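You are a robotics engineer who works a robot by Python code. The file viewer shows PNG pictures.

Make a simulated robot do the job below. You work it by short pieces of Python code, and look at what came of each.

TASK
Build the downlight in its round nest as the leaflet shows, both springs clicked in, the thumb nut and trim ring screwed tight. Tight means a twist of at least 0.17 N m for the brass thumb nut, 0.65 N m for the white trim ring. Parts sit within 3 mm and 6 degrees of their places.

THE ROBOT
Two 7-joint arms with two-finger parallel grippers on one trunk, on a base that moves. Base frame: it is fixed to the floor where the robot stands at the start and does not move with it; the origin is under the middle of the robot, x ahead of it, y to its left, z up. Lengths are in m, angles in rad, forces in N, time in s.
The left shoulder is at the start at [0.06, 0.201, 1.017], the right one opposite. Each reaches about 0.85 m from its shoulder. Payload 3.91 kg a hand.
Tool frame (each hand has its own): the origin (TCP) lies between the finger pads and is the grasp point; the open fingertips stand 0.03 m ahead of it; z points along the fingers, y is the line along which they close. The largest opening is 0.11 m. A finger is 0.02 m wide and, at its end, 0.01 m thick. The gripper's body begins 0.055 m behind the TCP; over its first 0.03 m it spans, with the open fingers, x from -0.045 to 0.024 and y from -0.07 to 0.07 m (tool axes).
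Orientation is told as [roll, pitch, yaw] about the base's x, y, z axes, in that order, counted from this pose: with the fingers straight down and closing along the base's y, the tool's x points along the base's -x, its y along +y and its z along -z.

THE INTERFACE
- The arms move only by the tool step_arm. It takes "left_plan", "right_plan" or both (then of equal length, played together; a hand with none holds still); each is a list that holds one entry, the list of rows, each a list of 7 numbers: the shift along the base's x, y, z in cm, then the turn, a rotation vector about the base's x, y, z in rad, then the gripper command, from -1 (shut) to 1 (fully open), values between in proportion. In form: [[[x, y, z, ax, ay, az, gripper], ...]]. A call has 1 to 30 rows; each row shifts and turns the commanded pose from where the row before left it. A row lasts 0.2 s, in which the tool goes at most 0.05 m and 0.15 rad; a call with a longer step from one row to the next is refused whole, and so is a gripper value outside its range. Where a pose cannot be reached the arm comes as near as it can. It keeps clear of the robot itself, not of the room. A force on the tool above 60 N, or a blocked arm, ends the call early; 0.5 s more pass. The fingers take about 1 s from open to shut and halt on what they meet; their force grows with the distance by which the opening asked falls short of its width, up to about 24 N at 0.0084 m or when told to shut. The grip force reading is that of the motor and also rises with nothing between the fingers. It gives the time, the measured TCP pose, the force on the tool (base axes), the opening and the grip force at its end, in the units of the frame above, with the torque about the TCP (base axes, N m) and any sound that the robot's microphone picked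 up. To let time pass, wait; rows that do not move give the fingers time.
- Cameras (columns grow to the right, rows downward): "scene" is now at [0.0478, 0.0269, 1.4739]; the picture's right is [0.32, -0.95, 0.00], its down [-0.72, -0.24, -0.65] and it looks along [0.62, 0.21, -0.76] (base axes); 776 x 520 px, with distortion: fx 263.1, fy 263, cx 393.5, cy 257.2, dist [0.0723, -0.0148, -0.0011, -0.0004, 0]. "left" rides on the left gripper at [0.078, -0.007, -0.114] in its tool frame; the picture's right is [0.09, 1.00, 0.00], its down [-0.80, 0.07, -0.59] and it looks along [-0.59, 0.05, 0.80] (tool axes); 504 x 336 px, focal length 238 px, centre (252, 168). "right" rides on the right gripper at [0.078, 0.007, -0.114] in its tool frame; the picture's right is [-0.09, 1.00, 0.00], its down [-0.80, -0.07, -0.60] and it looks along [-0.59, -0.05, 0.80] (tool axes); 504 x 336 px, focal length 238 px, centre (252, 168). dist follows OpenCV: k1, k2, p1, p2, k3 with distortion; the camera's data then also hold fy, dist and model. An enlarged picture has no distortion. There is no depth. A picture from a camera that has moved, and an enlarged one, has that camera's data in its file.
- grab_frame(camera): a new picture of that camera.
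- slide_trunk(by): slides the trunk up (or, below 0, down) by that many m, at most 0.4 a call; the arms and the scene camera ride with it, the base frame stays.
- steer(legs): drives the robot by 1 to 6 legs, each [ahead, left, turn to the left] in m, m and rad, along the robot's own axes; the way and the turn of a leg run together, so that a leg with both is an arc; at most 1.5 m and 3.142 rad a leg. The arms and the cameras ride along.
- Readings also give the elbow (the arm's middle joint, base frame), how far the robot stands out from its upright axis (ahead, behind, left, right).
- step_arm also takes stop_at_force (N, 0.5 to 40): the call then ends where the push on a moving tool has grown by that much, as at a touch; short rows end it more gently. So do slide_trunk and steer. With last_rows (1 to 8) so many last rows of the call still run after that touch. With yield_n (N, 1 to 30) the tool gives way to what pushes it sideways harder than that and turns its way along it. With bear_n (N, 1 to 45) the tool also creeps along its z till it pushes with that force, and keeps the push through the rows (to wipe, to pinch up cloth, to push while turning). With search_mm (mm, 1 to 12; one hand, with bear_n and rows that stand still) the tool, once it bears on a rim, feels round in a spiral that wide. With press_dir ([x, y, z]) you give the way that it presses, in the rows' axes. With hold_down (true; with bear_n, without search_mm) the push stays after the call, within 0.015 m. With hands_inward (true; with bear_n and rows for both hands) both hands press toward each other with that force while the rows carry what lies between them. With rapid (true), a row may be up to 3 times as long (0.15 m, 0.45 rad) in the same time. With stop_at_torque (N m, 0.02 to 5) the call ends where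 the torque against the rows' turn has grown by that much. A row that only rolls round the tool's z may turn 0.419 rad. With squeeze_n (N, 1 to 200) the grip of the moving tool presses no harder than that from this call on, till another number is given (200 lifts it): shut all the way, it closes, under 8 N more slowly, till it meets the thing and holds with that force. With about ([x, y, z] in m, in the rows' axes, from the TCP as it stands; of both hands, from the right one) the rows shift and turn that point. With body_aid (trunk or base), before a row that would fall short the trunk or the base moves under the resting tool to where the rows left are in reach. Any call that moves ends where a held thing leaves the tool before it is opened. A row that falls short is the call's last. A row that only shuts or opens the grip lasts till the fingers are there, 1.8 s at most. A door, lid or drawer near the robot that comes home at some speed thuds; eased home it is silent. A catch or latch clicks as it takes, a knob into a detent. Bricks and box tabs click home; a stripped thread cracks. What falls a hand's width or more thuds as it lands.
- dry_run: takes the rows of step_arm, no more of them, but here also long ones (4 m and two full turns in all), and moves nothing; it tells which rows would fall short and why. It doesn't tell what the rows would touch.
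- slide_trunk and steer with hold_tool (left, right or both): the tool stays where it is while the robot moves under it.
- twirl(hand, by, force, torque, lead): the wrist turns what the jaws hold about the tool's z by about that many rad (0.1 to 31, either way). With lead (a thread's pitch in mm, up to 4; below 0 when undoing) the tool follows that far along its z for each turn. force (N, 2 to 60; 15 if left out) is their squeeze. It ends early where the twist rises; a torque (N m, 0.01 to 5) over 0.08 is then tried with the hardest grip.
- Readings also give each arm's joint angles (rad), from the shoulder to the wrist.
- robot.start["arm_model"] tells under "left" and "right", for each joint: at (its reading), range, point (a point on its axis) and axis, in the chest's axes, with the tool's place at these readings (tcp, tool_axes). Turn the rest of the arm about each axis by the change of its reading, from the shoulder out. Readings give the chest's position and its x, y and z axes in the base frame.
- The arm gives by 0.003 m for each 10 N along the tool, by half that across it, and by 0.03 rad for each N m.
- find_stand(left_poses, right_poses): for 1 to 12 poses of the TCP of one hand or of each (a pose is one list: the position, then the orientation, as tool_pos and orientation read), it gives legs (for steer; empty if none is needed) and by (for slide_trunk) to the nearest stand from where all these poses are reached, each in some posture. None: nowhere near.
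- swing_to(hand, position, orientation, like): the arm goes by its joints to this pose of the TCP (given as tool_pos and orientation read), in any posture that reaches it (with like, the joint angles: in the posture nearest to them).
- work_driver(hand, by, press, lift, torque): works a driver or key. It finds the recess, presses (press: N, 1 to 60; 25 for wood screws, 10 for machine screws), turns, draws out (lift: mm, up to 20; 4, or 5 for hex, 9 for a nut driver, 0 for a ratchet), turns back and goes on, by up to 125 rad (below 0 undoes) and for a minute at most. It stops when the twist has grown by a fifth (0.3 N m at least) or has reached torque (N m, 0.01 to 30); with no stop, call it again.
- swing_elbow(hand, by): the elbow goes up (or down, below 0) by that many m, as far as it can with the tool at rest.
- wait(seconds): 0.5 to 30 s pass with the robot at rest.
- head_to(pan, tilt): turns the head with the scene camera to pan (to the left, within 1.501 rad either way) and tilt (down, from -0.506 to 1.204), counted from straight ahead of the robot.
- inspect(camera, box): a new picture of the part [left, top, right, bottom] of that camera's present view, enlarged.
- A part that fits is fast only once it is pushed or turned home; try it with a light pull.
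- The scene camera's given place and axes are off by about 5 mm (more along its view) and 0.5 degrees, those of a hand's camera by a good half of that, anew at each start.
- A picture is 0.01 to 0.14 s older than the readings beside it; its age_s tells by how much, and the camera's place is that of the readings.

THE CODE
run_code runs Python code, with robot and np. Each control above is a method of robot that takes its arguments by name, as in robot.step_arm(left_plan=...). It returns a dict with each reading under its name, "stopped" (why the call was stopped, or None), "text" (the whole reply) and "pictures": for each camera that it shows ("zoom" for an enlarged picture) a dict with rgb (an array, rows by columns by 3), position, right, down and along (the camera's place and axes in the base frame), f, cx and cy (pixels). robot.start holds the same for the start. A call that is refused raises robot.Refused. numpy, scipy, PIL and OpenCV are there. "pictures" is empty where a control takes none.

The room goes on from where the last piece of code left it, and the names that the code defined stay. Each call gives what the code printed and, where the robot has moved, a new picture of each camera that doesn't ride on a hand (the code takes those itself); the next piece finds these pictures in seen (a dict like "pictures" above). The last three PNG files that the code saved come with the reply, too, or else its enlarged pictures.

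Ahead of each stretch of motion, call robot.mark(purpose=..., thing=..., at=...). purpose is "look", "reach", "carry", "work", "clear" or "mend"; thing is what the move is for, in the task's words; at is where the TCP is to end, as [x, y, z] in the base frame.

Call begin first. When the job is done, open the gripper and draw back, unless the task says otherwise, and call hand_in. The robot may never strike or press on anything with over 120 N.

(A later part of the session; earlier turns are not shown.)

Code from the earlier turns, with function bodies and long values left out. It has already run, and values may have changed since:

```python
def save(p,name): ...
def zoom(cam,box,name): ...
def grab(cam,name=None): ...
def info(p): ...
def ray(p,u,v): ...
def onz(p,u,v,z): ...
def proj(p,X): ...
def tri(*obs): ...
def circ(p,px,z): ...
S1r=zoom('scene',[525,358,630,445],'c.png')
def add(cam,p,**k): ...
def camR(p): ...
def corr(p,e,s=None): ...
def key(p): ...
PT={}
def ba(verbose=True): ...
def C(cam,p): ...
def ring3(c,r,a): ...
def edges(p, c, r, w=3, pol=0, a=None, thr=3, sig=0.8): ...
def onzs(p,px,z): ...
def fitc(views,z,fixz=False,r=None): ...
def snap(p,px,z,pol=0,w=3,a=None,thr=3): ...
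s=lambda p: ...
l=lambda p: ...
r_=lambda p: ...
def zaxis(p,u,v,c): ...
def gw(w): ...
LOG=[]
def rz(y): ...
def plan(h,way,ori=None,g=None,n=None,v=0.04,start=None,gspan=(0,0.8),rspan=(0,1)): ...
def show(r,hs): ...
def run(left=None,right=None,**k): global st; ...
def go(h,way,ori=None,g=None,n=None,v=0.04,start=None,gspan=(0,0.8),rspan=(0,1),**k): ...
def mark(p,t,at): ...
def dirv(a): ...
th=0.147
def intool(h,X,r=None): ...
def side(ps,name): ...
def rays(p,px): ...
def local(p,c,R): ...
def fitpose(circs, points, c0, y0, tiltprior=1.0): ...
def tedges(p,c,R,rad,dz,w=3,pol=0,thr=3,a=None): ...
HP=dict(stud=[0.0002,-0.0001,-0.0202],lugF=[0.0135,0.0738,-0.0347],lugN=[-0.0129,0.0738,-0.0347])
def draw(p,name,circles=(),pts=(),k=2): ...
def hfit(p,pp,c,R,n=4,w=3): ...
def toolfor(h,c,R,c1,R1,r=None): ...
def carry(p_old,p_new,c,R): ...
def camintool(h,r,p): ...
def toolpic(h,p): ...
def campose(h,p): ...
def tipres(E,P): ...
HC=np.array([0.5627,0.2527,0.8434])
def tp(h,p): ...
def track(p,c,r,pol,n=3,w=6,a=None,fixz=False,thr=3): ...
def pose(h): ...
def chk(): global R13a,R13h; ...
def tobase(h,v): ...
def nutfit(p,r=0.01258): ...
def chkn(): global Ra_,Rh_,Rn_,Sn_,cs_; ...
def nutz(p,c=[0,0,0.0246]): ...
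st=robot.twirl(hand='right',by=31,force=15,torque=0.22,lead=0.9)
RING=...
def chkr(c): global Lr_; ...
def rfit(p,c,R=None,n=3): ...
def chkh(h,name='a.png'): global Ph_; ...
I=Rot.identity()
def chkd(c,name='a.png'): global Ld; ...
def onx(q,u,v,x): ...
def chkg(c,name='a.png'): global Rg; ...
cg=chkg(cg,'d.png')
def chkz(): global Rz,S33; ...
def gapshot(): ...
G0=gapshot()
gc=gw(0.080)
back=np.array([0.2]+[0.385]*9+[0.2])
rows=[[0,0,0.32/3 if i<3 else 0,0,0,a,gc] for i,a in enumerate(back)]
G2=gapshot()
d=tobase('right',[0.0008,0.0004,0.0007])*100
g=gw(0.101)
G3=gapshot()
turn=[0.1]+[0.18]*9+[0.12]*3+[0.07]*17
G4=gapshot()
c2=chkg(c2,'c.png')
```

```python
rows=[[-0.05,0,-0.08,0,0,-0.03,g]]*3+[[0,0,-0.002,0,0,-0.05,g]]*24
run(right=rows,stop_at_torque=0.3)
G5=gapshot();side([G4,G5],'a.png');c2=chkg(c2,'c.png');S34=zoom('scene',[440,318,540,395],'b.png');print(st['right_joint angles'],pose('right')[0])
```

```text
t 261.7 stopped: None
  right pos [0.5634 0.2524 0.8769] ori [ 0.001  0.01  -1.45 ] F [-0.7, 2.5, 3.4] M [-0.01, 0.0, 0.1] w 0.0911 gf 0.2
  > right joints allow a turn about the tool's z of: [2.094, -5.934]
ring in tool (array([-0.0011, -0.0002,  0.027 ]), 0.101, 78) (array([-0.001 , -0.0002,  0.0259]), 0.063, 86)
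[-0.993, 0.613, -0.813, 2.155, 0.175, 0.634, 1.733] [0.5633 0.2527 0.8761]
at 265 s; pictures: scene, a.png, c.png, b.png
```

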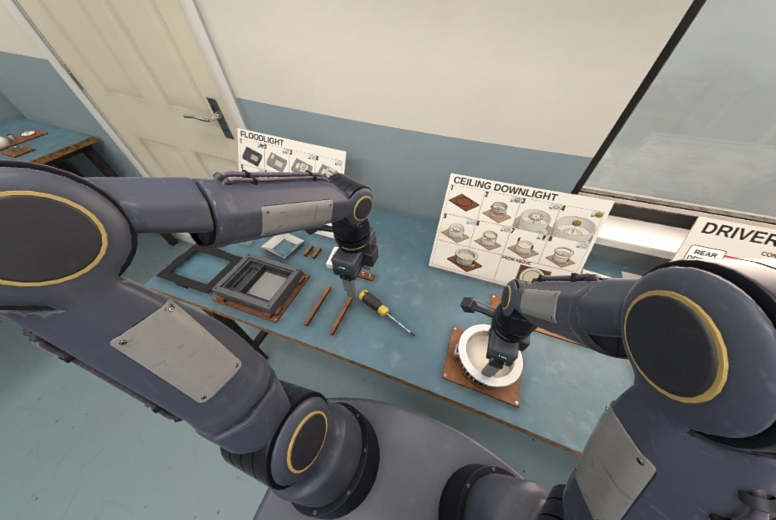

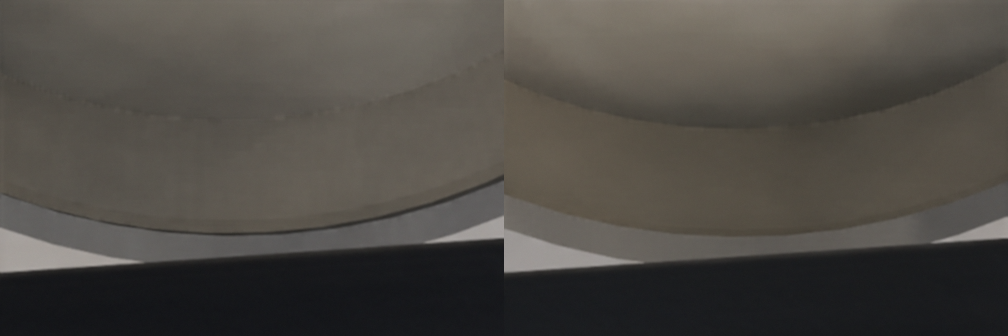

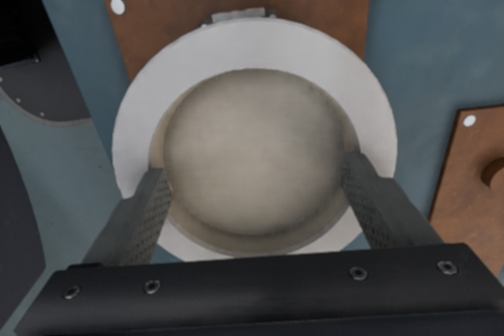

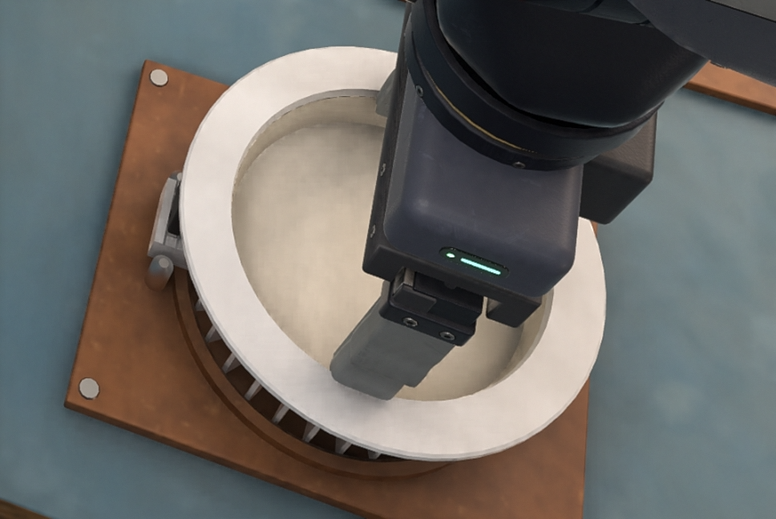

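```python
rows=[[0,0.02,0,0,0,-0.03,g]]*2+[[0,0,-0.002,0,0,-0.05,g]]*26
run(right=rows,stop_at_torque=0.3)
G6=gapshot();side([G5,G6],'a.png');c2=chkg(c2,'c.png');print(st['right_joint angles'],pose('right')[0])
```

```text
t 271.9 stopped: stopped in row 24 (right hand): the torque grew by the amount asked; the commanded pose is now the measured one
  right pos [0.5636 0.2538 0.877 ] ori [-0.002  0.01  -2.521] F [0.2, -0.3, -1.3] M [0.01, -0.01, 0.01] w 0.0911 gf 0.1
  > right joints allow a turn about the tool's z of: [1.047, -6.283]
  > stopped in row 24 (right hand): the torque grew by the amount asked; the commanded pose is now the measured one
ring in tool (array([-0.001 , -0.0001,  0.0271]), 0.094, 77) (array([-0.0009, -0.0002,  0.026 ]), 0.055, 88)
[-1.176, 0.771, -1.075, 2.157, 0.515, 0.696, 2.492] [0.5643 0.2529 0.8765]
at 274 s; pictures: scene, d.png, a.png, c.png
```

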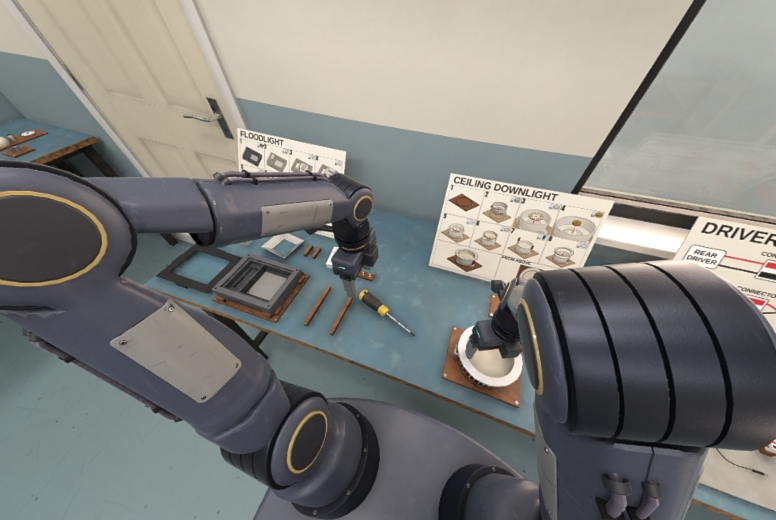

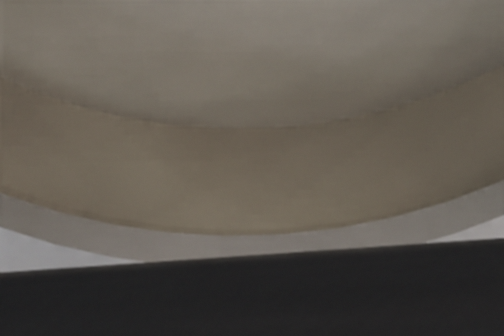

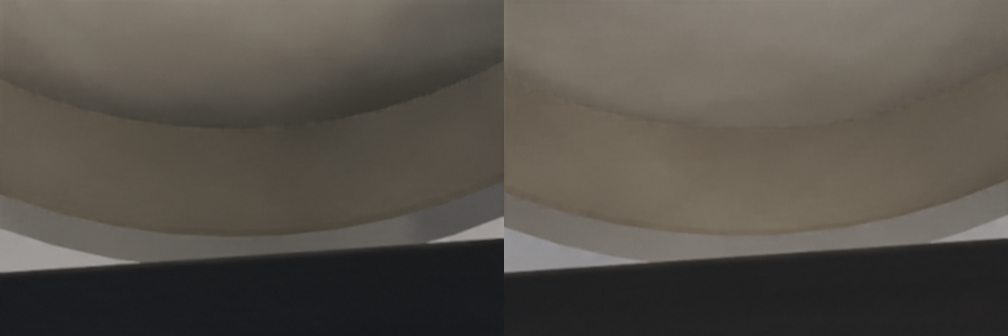

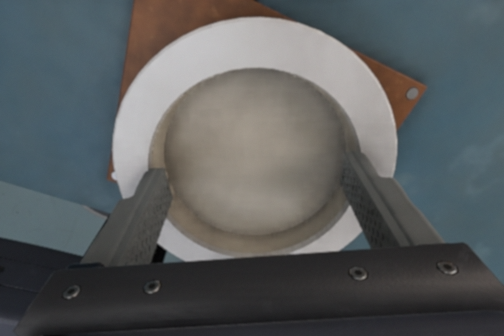

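```python
run(right=[[0,0,-0.02,0,0,-0.014,g]]*5,stop_at_torque=0.85)
print(pose('right')[1].as_euler('xyz'))
```

```text
t 277.7 stopped: stopped in row 5 (right hand): the torque grew by the amount asked; the commanded pose is now the measured one
  right pos [0.5638 0.2538 0.8769] ori [ 0.     0.012 -2.546] F [-0.4, 0.4, 1.6] M [0.03, -0.01, 0.03] w 0.0911 gf 0.1
  > right joints allow a turn about the tool's z of: [1.047, -6.283]
  > stopped in row 5 (right hand): the torque grew by the amount asked; the commanded pose is now the measured one
[ 0.0001  0.011  -2.5475]
at 279 s; pictures: scene
```

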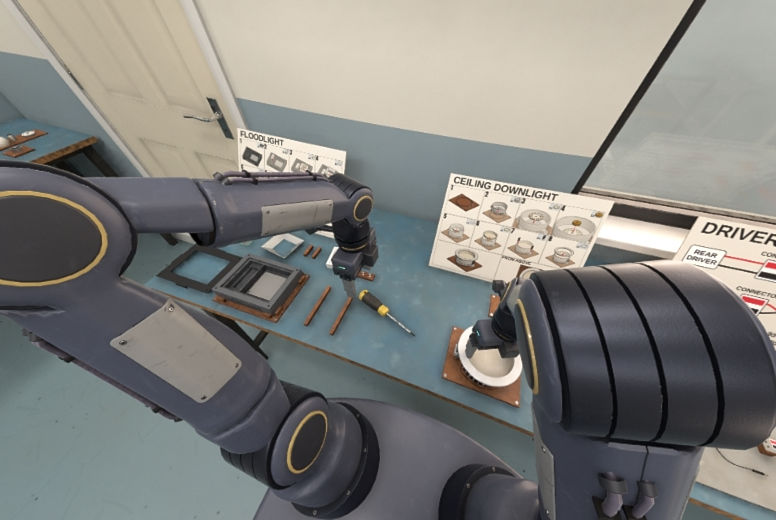

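```python
T=np.array([0.56,0.0,1.0])
mark('clear','white trim ring',T)
run(right=[[0,0,0,0,0,0,gw(0.079)]])
p0,o0=pose('right')
rows=plan('right',[p0+[0,0,0.03],p0+[0,-0.07,0.08],T],-1.0,v=0.035,start=(p0,o0),rspan=(0.08,1))
r=robot.dry_run(right_plan=[rows])['text'];print(len(rows),r);assert r.startswith('every')
run(right=rows)
SF=zoom('scene',[440,318,540,395],'a.png');SG=zoom('scene',[150,130,700,470],'b.png')
t=track(s(SF),np.r_[HC[:2],0.8506],0.055,1,w=6);print(t,track(s(SF),np.r_[HC[:2],0.8506],0.055,1,w=6,fixz=True),track(s(SF),np.r_[HC[:2],0.8493],0.0728,-1,w=6))
print([ (r['t'],l) for r in LOG for l in r['text'].split('\n') if 'heard' in l])
draw(s(SF),'c.png',[(np.r_[HC[:2],0.8506],I,0.055,0),(np.r_[HC[:2],0.8493],I,0.0728,0)],[PT[k] for k in ('NL','FL','NR','FR','pLN')]+[HC+rz(th).apply(HP[k]) for k in ('lugF','lugN')],k=1)
```

```text
t 279.8 stopped: None
  right pos [0.5649 0.2517 0.8751] ori [-0.001  0.009 -2.551] F [-0.3, -0.7, 0.3] M [0.03, 0.0, 0.0] w 0.0814 gf 0.1
  > left_mean force: [0.07, 0.25, -0.07]
  > right_mean force: [-0.1, 0.47, 1.34]
  > right joints allow a turn about the tool's z of: [1.047, -6.283]
16 every row is in reach
t 283.5 stopped: None
  right pos [0.5592 0.0002 1.0008] ori [ 0.003  0.003 -1.   ] F [-0.6, -0.9, 0.1] M [0.0, -0.02, 0.0] w 0.0783 gf 0.0
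  > right joints allow a turn about the tool's z of: [3.665, -3.84]
(array([0.5602, 0.2525, 0.8531]), 0.004, 119) (array([0.5616, 0.252 , 0.8506]), 0.183, 120) (array([0.5597, 0.2526, 0.8521]), 0.196, 119)
[(165.9, 'heard: snap'), (186.2, 'heard: snap')]
at 283 s; pictures: scene, a.png, b.png, c.png
```

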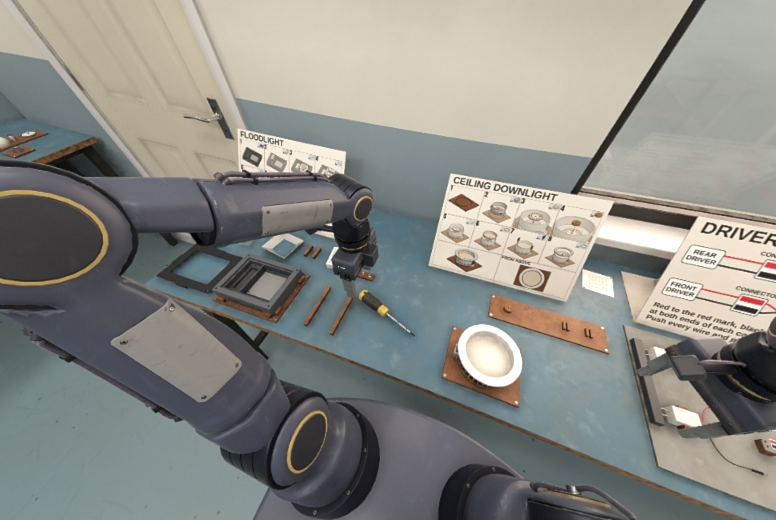

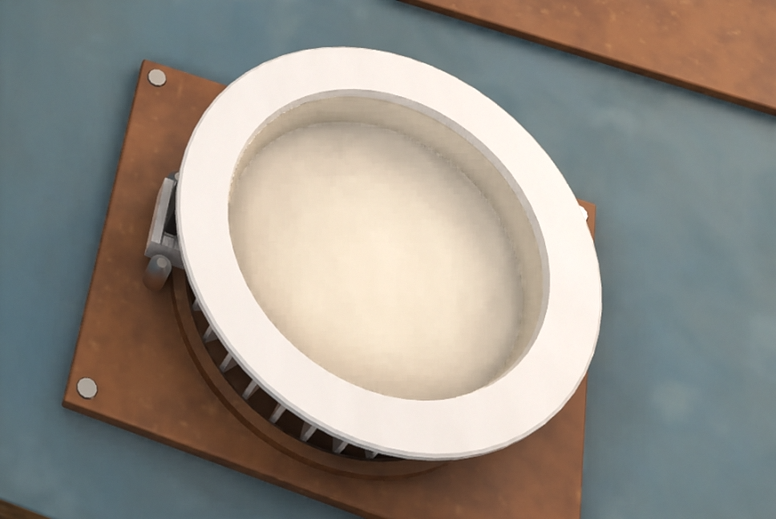

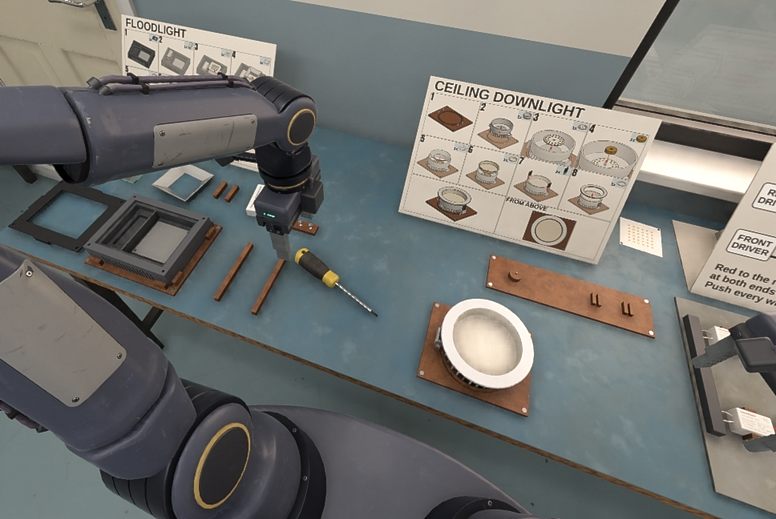

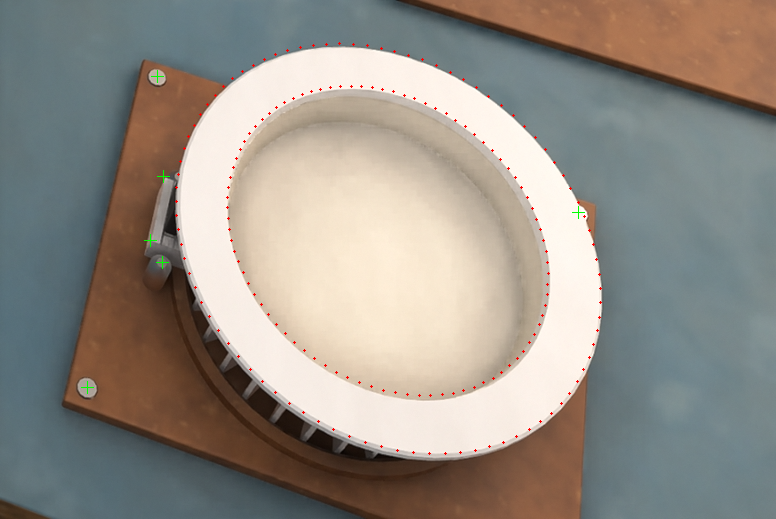

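```python
q=s(SF);c=np.array([0.5616,0.252,0.8506]);R=I
for i in range(3):
    c,R=fitpose([(q,tedges(q,c,R,0.0552,0,3,1),0.0552,0)],[],c,0)
print('ring on table, same method');q0=s(S1r);c0=RING[:3];R0_=I
for i in range(2): c0,R0_=fitpose([(q0,tedges(q0,c0,R0_,0.0552,0,3,1),0.0552,0)],[],c0,0)
print('nest',np.mean([PT[k] for k in ('NL','FL','FR','NR')],0))
zoom('scene',[448,338,492,392],'a.png');
```

```text
pose [ 0.5615  0.2521  0.8506  0.0001 -0.0008  0.0004] med 0.154 last []
pose [ 0.5615  0.2521  0.8508  0.0004 -0.0002 -0.0007] med 0.028 last []
pose [ 0.5615  0.2521  0.8507 -0.     -0.0003  0.0008] med 0.037 last []
ring on table, same method
pose [ 0.5817  0.051   0.7927 -0.0022  0.0012 -0.001 ] med 0.119 last []
pose [ 0.5816  0.0511  0.7929 -0.0019  0.0012  0.0004] med 0.049 last []
nest [0.5625 0.2524 0.7882]
at 283 s; pictures: a.png
```

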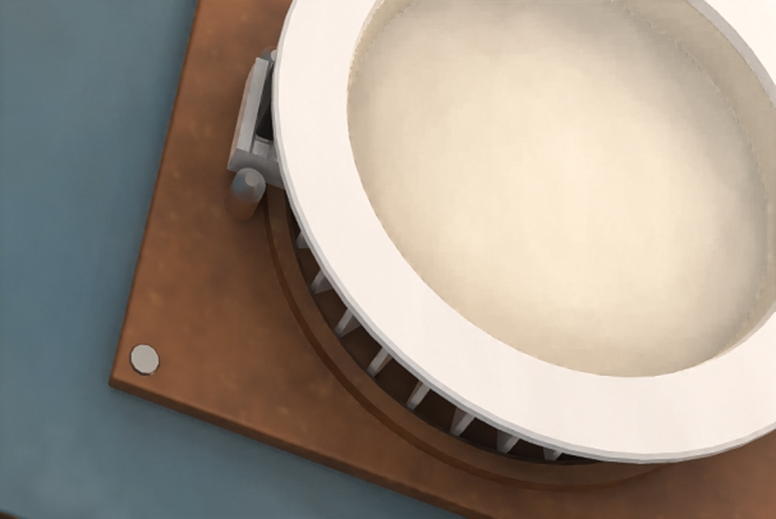

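Request:
hand_in()

```text
Handed in.
```

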